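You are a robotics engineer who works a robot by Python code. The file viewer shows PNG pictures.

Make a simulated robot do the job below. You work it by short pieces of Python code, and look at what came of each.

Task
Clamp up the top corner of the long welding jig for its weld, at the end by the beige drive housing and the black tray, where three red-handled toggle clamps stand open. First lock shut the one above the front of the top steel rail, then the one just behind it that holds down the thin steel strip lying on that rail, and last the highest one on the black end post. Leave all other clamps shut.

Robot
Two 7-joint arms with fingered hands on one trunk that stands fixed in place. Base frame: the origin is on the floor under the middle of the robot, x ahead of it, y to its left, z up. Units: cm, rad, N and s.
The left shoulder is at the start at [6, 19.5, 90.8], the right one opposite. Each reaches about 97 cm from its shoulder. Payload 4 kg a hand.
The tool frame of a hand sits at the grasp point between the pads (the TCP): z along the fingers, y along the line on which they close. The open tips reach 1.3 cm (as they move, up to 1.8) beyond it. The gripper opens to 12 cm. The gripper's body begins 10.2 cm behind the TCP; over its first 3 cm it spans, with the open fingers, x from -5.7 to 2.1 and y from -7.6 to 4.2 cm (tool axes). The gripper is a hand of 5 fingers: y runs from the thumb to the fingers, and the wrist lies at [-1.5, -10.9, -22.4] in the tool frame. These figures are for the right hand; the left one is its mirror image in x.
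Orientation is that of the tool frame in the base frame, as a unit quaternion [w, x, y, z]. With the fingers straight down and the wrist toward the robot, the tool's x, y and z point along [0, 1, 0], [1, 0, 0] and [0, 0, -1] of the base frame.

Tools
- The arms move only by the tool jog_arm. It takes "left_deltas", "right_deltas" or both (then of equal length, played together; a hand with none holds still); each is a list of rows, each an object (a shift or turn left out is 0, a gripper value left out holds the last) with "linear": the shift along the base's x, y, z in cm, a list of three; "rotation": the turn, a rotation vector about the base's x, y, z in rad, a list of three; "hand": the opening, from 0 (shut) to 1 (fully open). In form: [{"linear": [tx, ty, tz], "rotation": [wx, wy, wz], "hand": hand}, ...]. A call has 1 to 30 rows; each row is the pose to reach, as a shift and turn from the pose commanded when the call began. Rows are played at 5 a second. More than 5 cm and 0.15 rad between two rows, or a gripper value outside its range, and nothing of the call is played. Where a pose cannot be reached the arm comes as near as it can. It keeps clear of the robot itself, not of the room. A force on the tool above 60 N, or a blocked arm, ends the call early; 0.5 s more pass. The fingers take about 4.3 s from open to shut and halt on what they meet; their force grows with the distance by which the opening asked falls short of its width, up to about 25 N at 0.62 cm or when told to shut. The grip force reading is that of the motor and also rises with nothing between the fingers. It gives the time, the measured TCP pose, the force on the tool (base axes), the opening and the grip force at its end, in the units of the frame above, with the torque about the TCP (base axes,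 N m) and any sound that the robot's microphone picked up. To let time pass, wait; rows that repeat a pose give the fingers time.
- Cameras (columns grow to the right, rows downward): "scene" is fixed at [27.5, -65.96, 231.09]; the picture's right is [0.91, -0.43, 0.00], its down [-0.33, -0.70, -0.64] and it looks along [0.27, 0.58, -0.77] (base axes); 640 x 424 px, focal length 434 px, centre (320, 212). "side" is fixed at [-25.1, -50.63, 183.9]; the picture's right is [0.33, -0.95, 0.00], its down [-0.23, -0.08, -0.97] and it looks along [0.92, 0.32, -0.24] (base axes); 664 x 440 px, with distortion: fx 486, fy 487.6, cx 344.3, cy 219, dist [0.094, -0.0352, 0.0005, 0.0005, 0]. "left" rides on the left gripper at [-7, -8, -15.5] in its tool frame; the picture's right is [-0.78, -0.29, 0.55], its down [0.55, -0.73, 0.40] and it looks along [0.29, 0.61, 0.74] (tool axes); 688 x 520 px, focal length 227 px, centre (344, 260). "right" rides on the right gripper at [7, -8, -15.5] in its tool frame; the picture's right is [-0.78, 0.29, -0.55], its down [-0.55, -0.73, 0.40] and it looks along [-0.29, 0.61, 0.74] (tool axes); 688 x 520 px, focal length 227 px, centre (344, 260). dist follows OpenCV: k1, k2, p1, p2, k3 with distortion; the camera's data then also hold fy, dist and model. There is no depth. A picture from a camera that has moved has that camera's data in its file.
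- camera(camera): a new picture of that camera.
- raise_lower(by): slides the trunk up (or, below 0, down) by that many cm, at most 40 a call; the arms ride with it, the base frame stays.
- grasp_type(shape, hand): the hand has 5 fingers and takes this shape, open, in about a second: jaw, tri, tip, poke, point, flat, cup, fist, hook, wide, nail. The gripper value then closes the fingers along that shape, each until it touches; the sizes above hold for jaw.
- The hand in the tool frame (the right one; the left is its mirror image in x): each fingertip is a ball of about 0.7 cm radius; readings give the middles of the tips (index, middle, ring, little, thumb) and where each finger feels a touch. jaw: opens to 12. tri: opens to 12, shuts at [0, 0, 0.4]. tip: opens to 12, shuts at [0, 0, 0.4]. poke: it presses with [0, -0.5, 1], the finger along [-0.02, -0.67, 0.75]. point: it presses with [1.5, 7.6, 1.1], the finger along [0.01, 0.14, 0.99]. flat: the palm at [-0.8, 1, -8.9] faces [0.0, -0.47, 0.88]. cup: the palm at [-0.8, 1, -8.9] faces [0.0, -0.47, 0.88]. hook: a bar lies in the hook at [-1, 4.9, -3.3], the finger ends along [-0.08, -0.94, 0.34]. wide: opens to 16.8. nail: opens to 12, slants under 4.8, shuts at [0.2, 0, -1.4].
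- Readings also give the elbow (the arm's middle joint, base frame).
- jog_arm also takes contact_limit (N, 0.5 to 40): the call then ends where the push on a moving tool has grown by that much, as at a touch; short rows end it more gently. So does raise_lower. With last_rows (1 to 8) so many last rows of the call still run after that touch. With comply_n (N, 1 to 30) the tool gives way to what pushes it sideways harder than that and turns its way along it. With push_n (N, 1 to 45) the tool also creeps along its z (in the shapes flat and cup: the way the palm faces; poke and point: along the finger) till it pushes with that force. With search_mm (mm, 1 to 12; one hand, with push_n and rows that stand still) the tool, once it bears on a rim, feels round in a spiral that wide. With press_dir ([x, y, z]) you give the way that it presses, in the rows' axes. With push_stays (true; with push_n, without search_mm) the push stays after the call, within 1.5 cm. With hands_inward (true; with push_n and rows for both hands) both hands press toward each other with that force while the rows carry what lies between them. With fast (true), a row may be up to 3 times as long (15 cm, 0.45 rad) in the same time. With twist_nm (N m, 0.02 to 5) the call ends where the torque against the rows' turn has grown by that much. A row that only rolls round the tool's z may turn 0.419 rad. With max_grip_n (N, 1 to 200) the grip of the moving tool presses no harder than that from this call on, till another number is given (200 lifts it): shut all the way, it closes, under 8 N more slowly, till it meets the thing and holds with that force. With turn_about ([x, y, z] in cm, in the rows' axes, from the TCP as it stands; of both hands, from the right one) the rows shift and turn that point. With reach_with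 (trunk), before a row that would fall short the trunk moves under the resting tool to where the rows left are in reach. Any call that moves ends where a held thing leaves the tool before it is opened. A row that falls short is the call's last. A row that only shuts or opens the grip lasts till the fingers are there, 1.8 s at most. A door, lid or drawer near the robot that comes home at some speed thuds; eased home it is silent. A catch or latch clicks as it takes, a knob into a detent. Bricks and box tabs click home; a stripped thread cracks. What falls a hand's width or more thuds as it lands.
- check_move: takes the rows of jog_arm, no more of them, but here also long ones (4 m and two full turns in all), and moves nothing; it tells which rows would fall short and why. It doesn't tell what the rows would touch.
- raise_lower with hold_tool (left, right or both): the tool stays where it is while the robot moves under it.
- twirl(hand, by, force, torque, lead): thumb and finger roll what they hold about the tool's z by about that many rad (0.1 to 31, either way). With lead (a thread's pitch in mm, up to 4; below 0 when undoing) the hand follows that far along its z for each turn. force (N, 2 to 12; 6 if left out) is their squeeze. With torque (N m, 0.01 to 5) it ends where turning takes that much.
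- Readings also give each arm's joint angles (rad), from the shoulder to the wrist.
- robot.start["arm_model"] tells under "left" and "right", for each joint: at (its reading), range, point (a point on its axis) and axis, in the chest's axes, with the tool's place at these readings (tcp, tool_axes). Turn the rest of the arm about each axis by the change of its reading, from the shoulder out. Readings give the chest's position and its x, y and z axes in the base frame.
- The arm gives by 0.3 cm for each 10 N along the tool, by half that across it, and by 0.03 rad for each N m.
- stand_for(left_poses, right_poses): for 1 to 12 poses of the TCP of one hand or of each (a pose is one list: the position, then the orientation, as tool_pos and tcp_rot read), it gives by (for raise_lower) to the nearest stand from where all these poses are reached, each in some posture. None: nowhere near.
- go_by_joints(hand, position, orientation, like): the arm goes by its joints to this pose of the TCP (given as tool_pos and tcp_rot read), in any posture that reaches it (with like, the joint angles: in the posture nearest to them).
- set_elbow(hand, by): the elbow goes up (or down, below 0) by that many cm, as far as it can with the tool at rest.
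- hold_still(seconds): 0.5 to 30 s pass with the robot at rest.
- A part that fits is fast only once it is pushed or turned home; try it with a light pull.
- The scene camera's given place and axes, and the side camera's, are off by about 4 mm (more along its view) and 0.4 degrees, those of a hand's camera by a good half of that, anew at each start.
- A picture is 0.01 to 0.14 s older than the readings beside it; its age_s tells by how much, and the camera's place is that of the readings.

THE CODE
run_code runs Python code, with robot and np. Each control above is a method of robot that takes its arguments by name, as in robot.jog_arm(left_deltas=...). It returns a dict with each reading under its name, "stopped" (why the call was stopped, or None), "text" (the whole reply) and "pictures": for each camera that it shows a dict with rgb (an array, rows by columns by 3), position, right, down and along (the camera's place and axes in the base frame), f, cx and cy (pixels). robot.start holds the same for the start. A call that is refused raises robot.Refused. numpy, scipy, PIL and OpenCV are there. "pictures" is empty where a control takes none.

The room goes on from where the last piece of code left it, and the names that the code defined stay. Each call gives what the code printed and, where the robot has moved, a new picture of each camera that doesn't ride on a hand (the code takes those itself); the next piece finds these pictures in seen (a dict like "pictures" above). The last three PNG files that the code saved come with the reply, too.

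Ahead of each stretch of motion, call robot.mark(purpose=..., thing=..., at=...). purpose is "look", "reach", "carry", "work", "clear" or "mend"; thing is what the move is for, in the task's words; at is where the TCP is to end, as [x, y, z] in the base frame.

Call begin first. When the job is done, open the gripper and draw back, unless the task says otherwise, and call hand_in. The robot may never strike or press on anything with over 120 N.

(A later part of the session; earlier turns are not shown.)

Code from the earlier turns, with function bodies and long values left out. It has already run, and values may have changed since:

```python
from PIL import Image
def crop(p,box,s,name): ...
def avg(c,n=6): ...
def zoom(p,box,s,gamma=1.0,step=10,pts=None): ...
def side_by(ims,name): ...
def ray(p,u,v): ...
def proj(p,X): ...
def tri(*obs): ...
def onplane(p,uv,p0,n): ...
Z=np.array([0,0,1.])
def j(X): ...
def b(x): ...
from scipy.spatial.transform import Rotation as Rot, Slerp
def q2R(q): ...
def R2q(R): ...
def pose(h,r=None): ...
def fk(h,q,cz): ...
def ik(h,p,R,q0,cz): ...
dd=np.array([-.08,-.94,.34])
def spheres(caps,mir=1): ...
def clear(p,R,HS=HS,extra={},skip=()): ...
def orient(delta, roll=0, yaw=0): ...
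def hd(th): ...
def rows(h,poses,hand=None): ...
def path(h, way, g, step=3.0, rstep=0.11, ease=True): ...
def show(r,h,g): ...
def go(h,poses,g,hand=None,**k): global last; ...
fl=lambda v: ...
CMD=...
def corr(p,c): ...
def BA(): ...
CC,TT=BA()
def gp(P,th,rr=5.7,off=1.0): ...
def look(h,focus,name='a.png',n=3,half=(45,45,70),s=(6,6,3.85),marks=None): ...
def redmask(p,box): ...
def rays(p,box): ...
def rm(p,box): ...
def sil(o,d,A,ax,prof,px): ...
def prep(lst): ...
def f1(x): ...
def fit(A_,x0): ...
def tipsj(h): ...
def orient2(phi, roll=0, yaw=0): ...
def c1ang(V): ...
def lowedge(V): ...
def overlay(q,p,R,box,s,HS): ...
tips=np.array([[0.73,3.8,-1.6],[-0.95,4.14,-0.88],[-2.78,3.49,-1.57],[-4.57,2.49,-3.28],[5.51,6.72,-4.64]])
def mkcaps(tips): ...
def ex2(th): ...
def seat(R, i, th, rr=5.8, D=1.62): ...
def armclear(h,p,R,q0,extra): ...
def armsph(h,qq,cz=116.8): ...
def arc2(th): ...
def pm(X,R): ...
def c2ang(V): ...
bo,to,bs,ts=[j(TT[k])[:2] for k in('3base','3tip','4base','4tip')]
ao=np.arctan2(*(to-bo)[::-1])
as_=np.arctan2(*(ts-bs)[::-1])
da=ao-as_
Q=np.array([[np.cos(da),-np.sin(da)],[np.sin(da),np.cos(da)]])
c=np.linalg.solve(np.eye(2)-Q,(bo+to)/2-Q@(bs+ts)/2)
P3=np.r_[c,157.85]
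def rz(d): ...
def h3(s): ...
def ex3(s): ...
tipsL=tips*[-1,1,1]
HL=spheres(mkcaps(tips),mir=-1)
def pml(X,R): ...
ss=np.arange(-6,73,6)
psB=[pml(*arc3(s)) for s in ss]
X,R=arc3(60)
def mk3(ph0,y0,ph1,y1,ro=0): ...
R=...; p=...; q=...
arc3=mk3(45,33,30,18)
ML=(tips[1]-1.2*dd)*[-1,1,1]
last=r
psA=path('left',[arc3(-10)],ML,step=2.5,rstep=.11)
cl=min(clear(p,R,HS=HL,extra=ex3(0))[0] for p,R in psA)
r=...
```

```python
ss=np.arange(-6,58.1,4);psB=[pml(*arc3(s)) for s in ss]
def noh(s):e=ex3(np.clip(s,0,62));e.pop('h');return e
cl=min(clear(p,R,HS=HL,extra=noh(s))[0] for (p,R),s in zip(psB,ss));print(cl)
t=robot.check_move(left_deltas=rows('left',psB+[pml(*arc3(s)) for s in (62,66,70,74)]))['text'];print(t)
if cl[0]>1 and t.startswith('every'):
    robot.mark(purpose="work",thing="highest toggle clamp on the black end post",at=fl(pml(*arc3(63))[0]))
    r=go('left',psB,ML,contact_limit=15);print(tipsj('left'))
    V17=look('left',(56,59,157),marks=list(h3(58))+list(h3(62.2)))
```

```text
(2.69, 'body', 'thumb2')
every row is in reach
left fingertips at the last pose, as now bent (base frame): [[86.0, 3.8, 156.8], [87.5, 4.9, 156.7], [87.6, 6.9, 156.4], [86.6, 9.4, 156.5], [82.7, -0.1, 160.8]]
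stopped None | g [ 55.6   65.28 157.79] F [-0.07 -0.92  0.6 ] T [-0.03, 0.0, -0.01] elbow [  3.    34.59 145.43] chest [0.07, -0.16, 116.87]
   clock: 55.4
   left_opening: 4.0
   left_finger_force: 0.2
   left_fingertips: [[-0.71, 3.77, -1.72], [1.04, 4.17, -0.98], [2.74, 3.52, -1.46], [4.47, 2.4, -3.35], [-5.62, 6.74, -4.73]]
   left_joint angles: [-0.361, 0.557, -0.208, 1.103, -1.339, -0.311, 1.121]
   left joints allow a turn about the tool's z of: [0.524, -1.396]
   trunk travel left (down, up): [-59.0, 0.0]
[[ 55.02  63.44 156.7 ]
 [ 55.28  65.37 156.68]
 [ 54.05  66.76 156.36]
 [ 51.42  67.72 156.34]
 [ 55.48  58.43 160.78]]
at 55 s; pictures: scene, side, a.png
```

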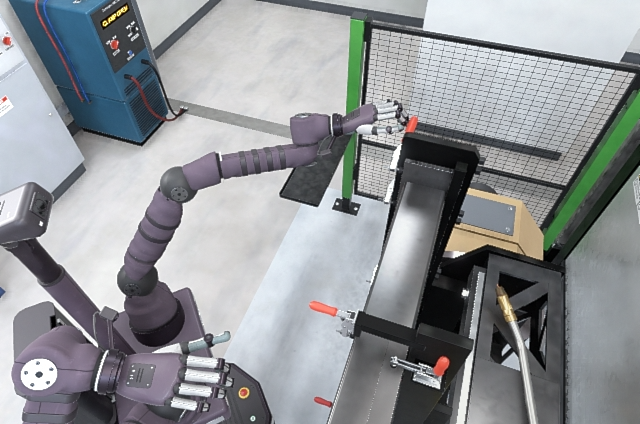

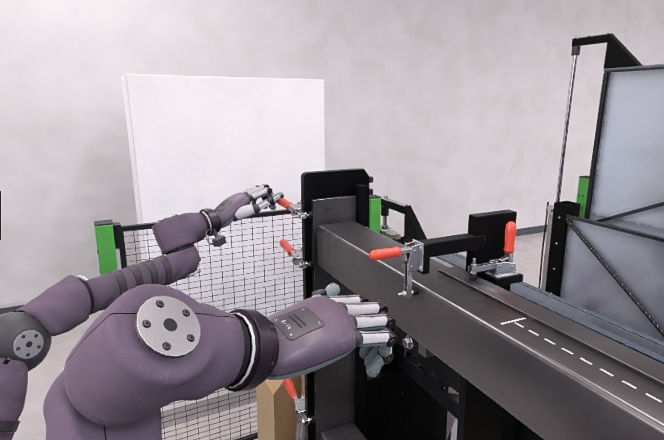

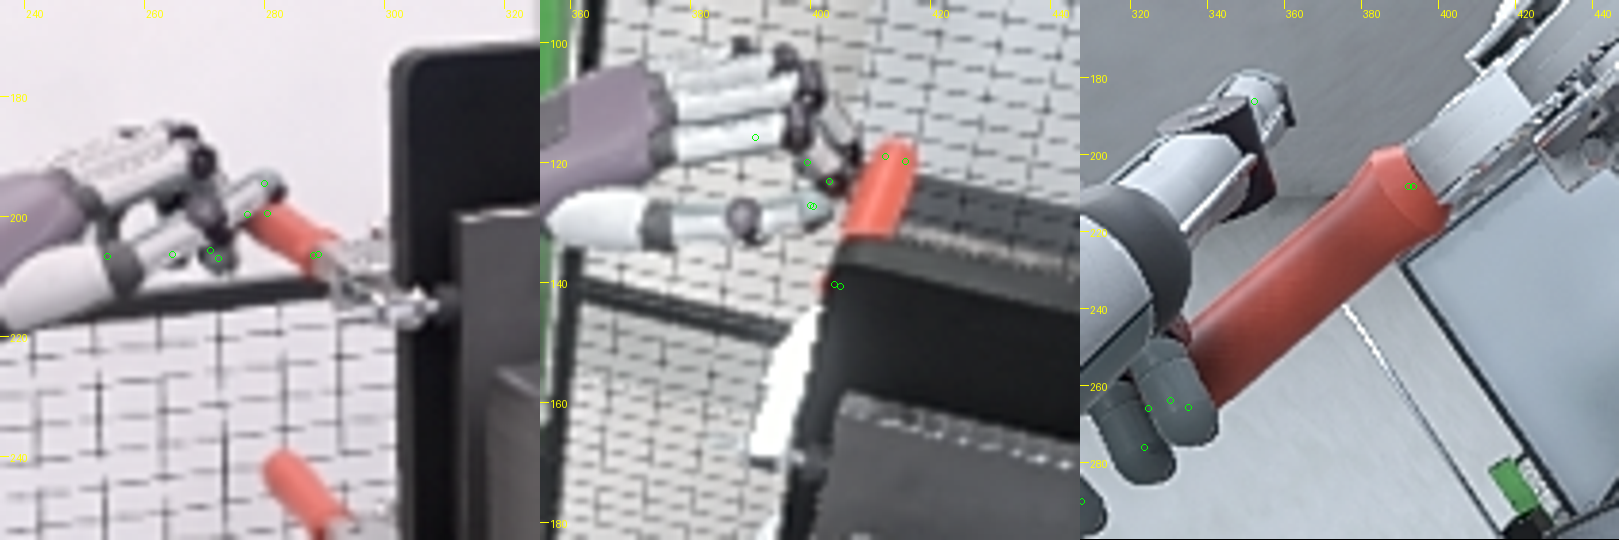

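```python
X58,R58=arc3(58)
ps=[pml(X58+[d,-.07*d,-.12*d],R58) for d in (.4,.8,1.2,1.6)]
r=go('left',ps,ML,contact_limit=30);print(tipsj('left'))
V18=look('left',(56,59,157),marks=list(h3(58))+list(h3(62.2)))
def c3ang(V):
    m=redmask(V[1],(400,112,425,134))
    for y in (121,124,127,130):
        x=(m[y]*(np.arange(640)+.5)).sum()/max(m[y].sum(),1e-6);print(y,round(x,2),round(m[y].sum(),1),j(onplane(V[1],(x,y+.5),b(P3),Z))[:2],end=' | ')
    print()
c3ang(V17);c3ang(V18)
```

```text
stopped None | g [ 56.37  65.52 158.32] F [-12.66  -1.48  -1.1 ] T [-0.4, -0.51, 0.11] elbow [  4.12  34.99 144.83] chest [-0.04, 0.01, 116.87]
   clock: 56.9
   left_opening: 3.94
   left_finger_force: 0.0
   left_fingertips: [[-0.7, 3.71, -1.71], [1.01, 3.68, -0.94], [2.74, 3.52, -1.46], [4.47, 2.4, -3.35], [-5.62, 6.74, -4.73]]
   left_touch: [[-1.03, 5.09, -1.47], [0.83, 5.51, -0.85], -, -, -]
   left_joint angles: [-0.361, 0.597, -0.199, 1.045, -1.316, -0.298, 1.108]
   left joints allow a turn about the tool's z of: [0.524, -1.222]
   trunk travel left (down, up): [-59.0, 0.0]
[[ 55.79  63.69 157.17]
 [ 55.88  65.52 156.76]
 [ 54.83  66.99 156.86]
 [ 52.21  67.94 156.79]
 [ 56.21  58.67 161.31]]
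121 413.15 9.7 [57.71 65.43] | 124 412.12 10.3 [57.72 64.15] | 127 411.05 10.1 [57.71 62.89] | 130 409.99 10.0 [57.7  61.64] | 
121 413.62 9.7 [57.83 65.47] | 124 412.57 10.6 [57.83 64.19] | 127 411.43 10.0 [57.8  62.92] | 130 410.0 10.0 [57.71 61.64] |
at 57 s; pictures: scene, side, a.png
```

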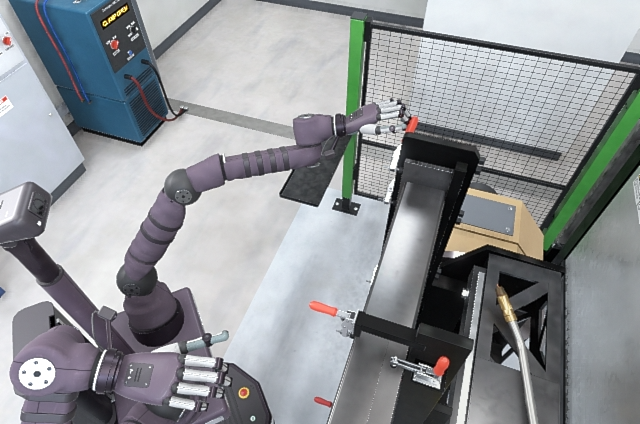

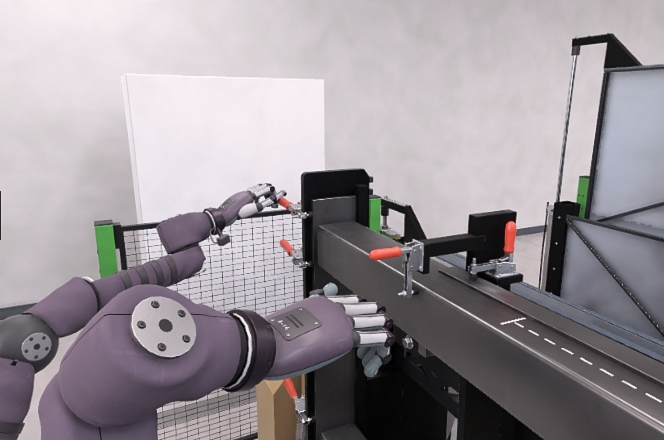

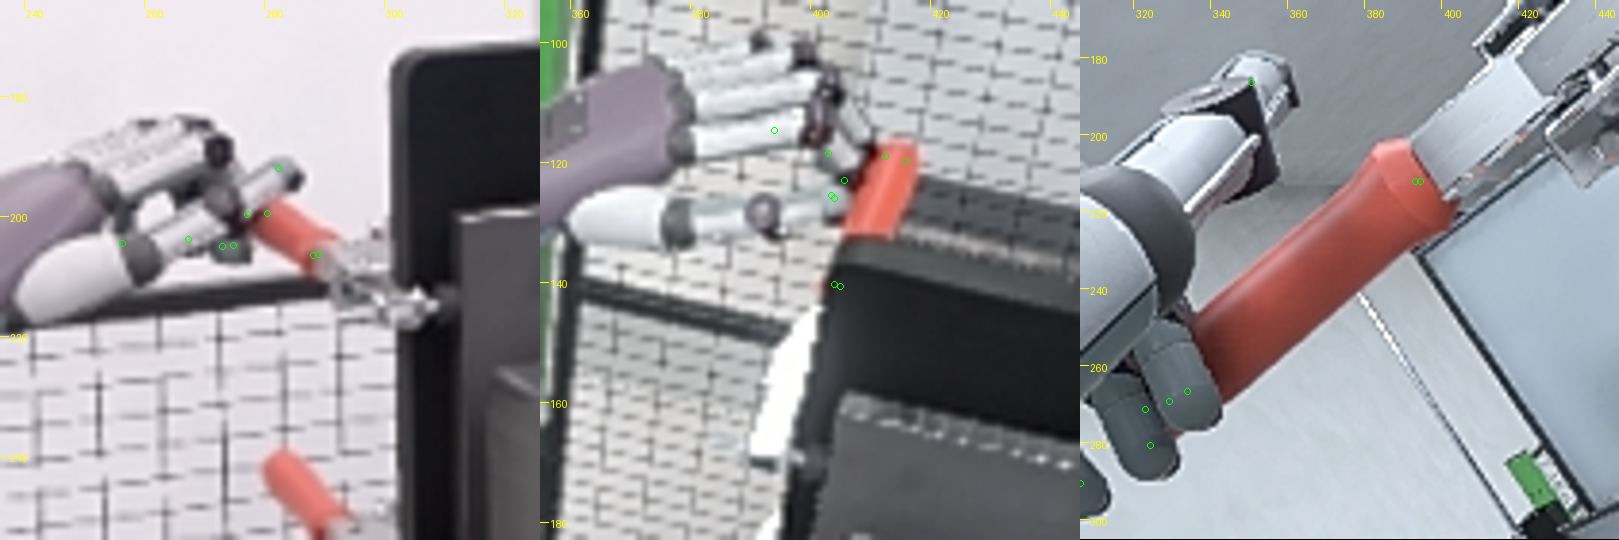

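```python
Xc=X58+[1.6,-.11,-.19]
ps=[pml(Xc+[d,-.2*d,-.55*d],R58) for d in (.4,.8,1.2)]
r=go('left',ps,ML,contact_limit=25);print(tipsj('left'))
V19=look('left',(56,59,157),marks=list(h3(58))+list(h3(62.2)));c3ang(V19)
zoom(V19[1],(85,0,165,70),8).save('b.png')
```

```text
stopped None | g [ 56.81  65.68 158.29] F [-20.79  -1.41   1.3 ] T [-0.73, -0.81, 0.16] elbow [  4.83  35.18 144.36] chest [-0.22, 0.26, 116.79]
   clock: 58.1
   left_opening: 3.99
   left_finger_force: 0.0
   left_fingertips: [[-0.7, 3.71, -1.71], [1.08, 4.21, -0.91], [2.74, 3.52, -1.46], [4.47, 2.4, -3.35], [-5.62, 6.74, -4.73]]
   left_touch: [[-1.14, 4.92, -1.47], [0.82, 5.32, -0.62], -, -, -]
   left_joint angles: [-0.368, 0.621, -0.194, 1.026, -1.232, -0.288, 1.033]
   left joints allow a turn about the tool's z of: [0.349, -1.222]
   trunk travel left (down, up): [-59.0, 0.0]
   heard: click
[[ 56.27  63.84 157.13]
 [ 56.59  65.83 157.18]
 [ 55.29  67.14 156.8 ]
 [ 52.66  68.08 156.68]
 [ 56.64  58.82 161.27]]
121 416.29 9.6 [58.48 65.7 ] | 124 415.0 10.6 [58.41 64.4 ] | 127 413.91 10.2 [58.4  63.13] | 130 412.21 9.8 [58.23 61.82] |
at 58 s; pictures: scene, side, a.png, b.png
```

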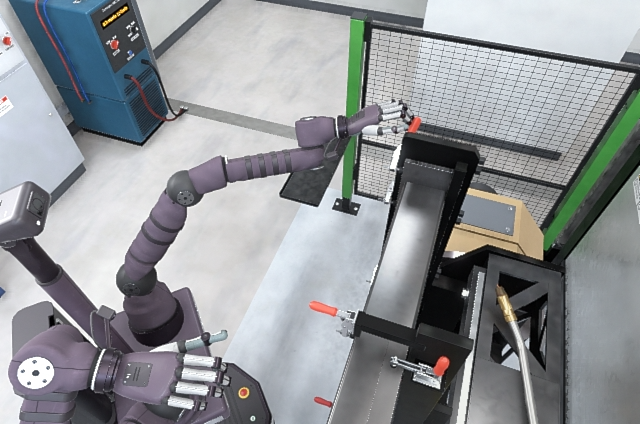

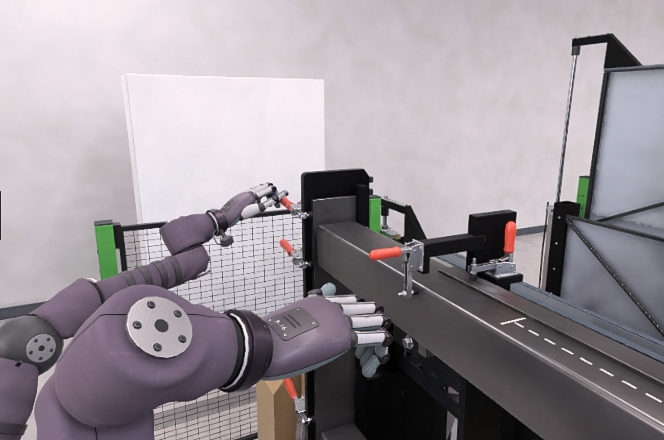

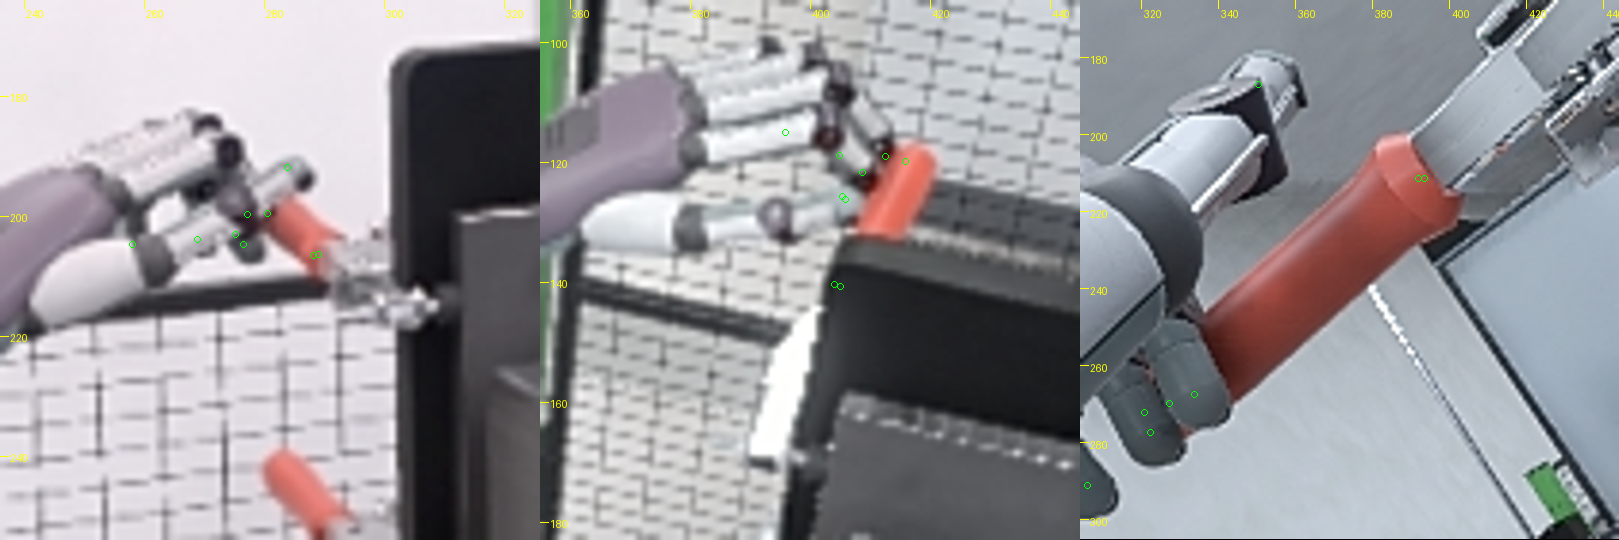

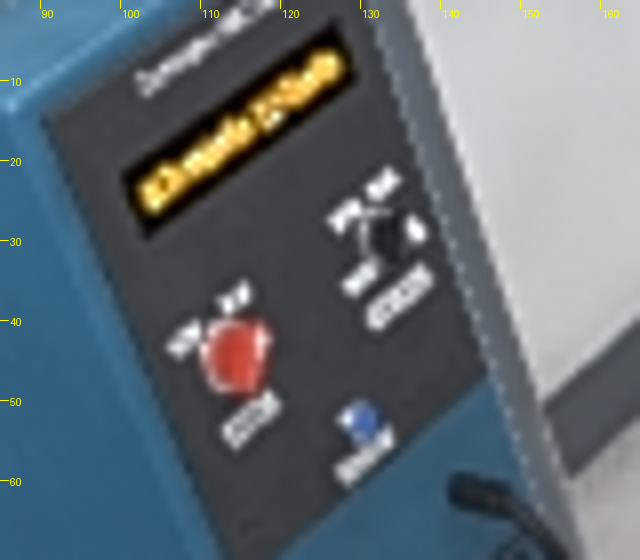

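```python
ps=path('left',[((54,64.6,157.7),R58),((42,59,157),orient2(40,0,26))],ML,step=2.5)
print([clear(p,R,HS=HL,extra=noh(62))[0][0] for p,R in ps],robot.check_move(left_deltas=rows('left',ps))['text'])
robot.mark(purpose="clear",thing="highest toggle clamp on the black end post",at=fl(ps[-1][0]))
r=go('left',ps,ML)
V20=look('left',(56,57,153),half=(45,45,110),s=(6,6,2.45));c3ang(V20);c2ang(V20);c1ang(V20)
side_by([zoom(V20[0],(260,160,540,310),4,step=20),zoom(V20[1],(85,0,145,70),7)],'b.png')
side_by([Image.fromarray(V20[2]['rgb']),Image.fromarray(avg('right',2)['rgb'])],'c.png')
```

```text
[1.61, 2.32, 3.5, 4.9, 6.48, 8.1, 9.66, 10.76, 11.12] every row is in reach
left fingertips at the last pose, as now bent (base frame): [[69.7, 11.0, 156.1], [71.1, 12.4, 155.9], [70.8, 14.3, 155.8], [69.5, 16.7, 156.2], [67.7, 6.5, 160.3]]
stopped None | g [ 41.94  59.08 156.95] F [-0.21 -0.07  0.3 ] T [0.0, -0.04, 0.01] elbow [-12.9   29.04 150.39] chest [0.1, 0.01, 116.86]
   clock: 61.3
   left_opening: 3.99
   left_finger_force: 0.1
   left_fingertips: [[-0.8, 3.77, -1.62], [1.13, 4.11, -0.86], [2.74, 3.52, -1.46], [4.47, 2.4, -3.35], [-5.62, 6.74, -4.73]]
   left_joint angles: [-0.515, 0.061, -0.192, 1.665, -1.314, 0.024, 0.993]
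   left joints allow a turn about the tool's z of: [0.0, 0.0]
   trunk travel left (down, up): [-59.0, 0.0]
121 416.21 10.0 [58.46 65.69] | 124 414.97 10.7 [58.41 64.39] | 127 413.56 10.9 [58.31 63.1 ] | 130 412.17 10.0 [58.23 61.82] | 
226 511.0 12.0 [ 74.83 163.75] | 230 510.6 12.8 [ 74.81 163.1 ] | 234 510.23 12.2 [ 74.81 162.45] | 237 510.0 12.0 [ 74.81 161.95] | 240 509.75 11.5 [ 74.81 161.46] | 243 509.5 11.0 [ 74.81 160.96] | 
371 255.06 9.2 [ 51.61 161.34] | 372 254.96 10.2 [ 51.78 161.33] | 374 254.91 11.6 [ 52.12 161.29] | 376 254.63 11.8 [ 52.45 161.28] | 385 253.3 11.4 [ 53.99 161.27] | 393 252.0 10.6 [ 55.39 161.27] | 396 251.63 11.2 [ 55.91 161.25] | 398 251.8 10.6 [ 56.27 161.18] |
at 61 s; pictures: scene, side, a.png, b.png, c.png
```

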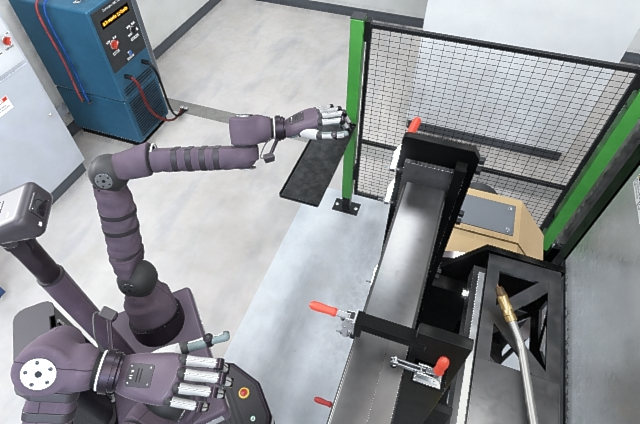

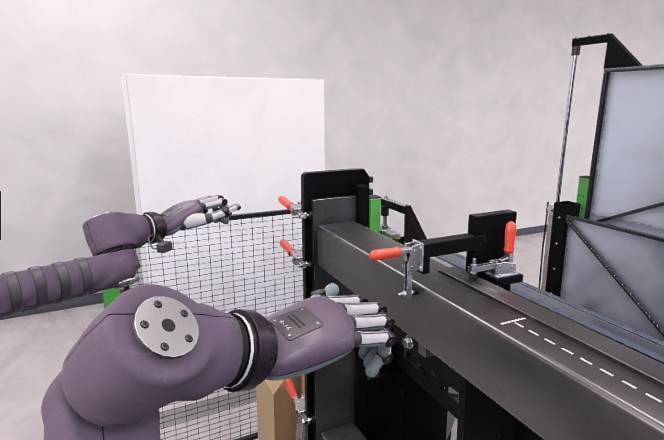

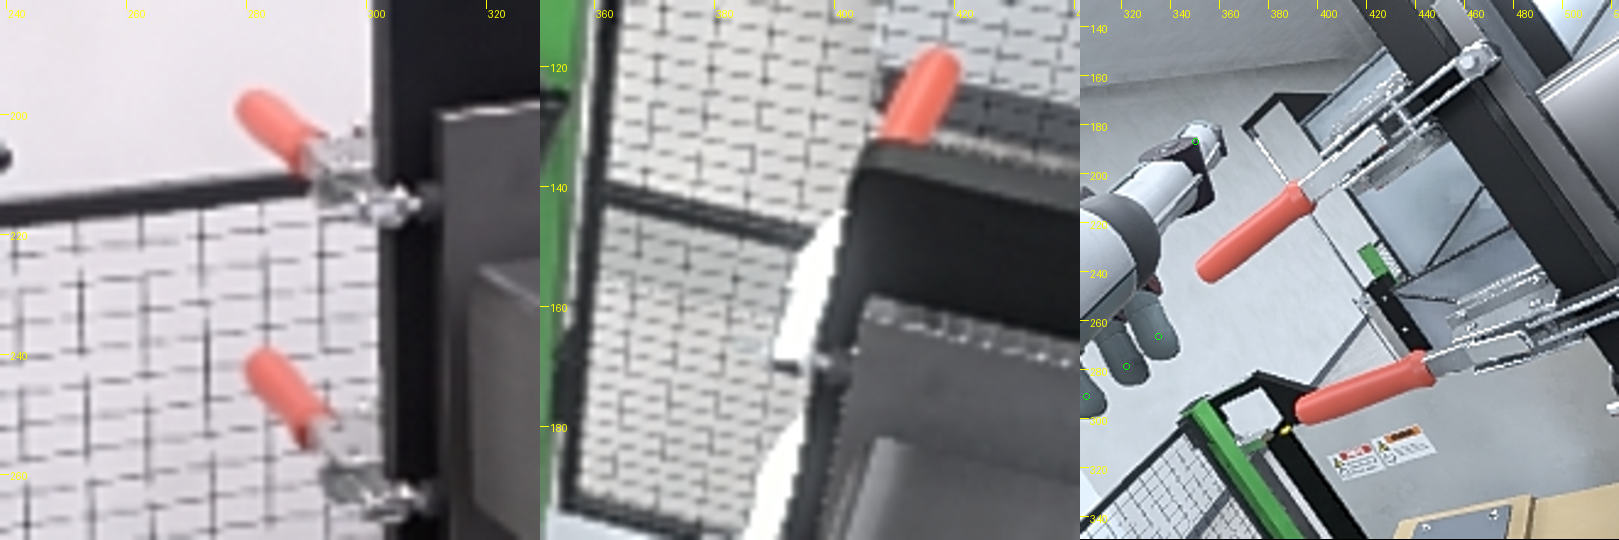

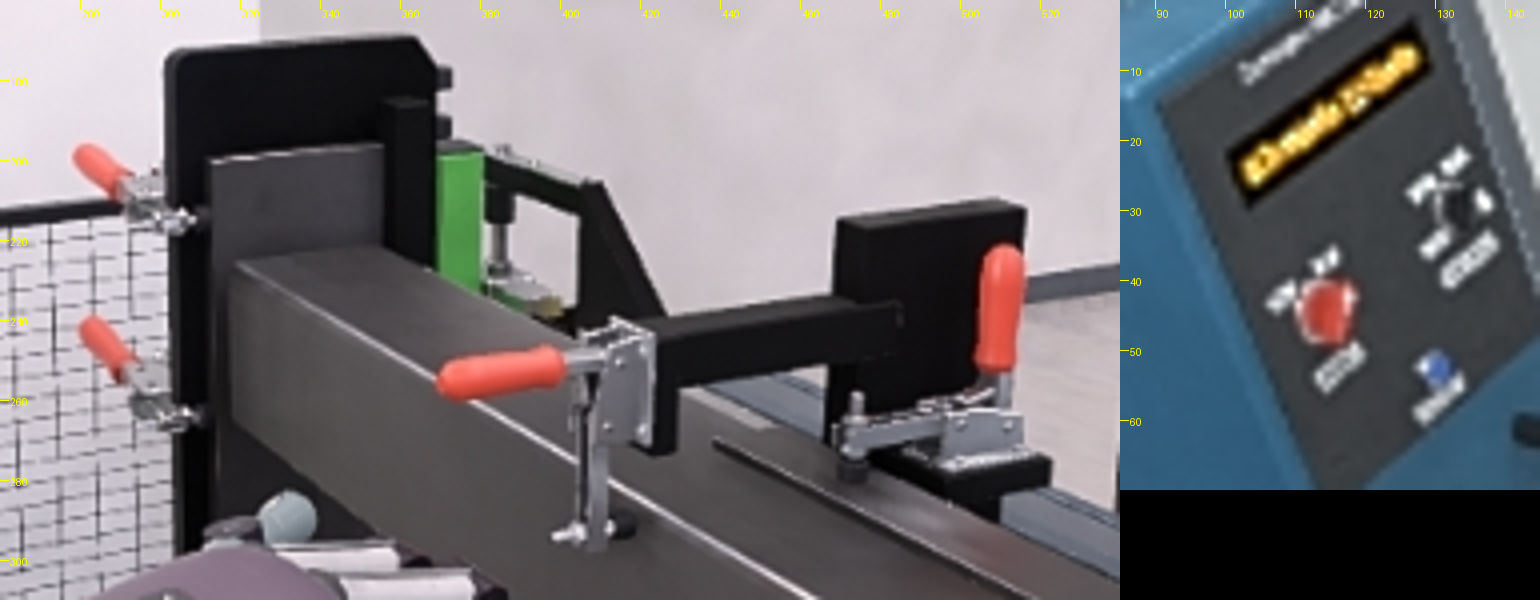

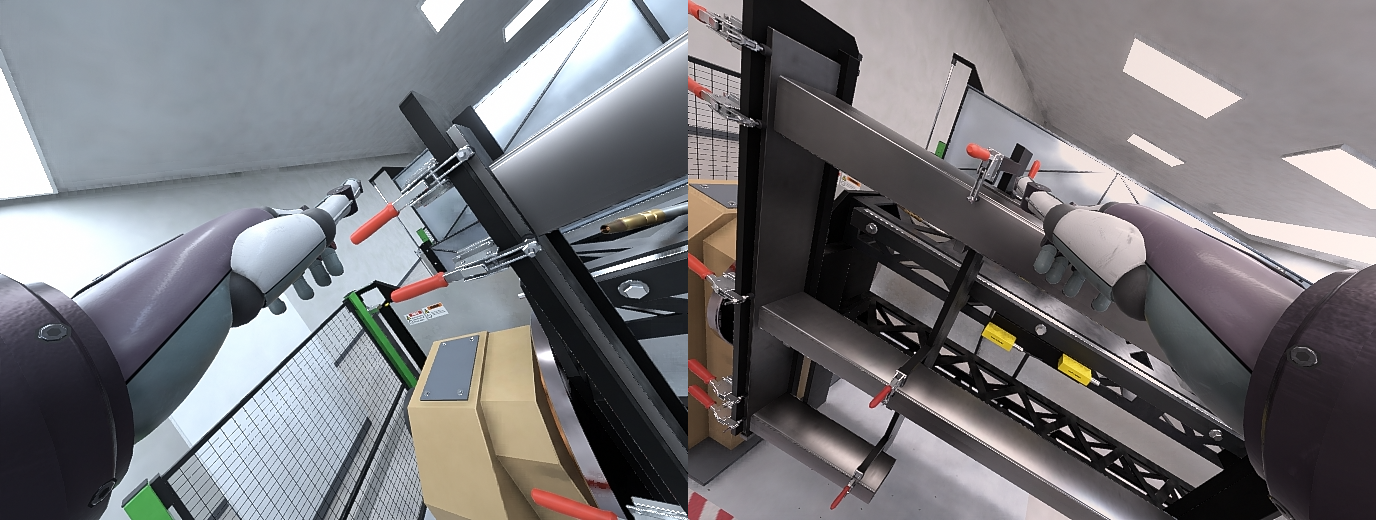

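Request:
hand_in()

```text
Handed in.
```

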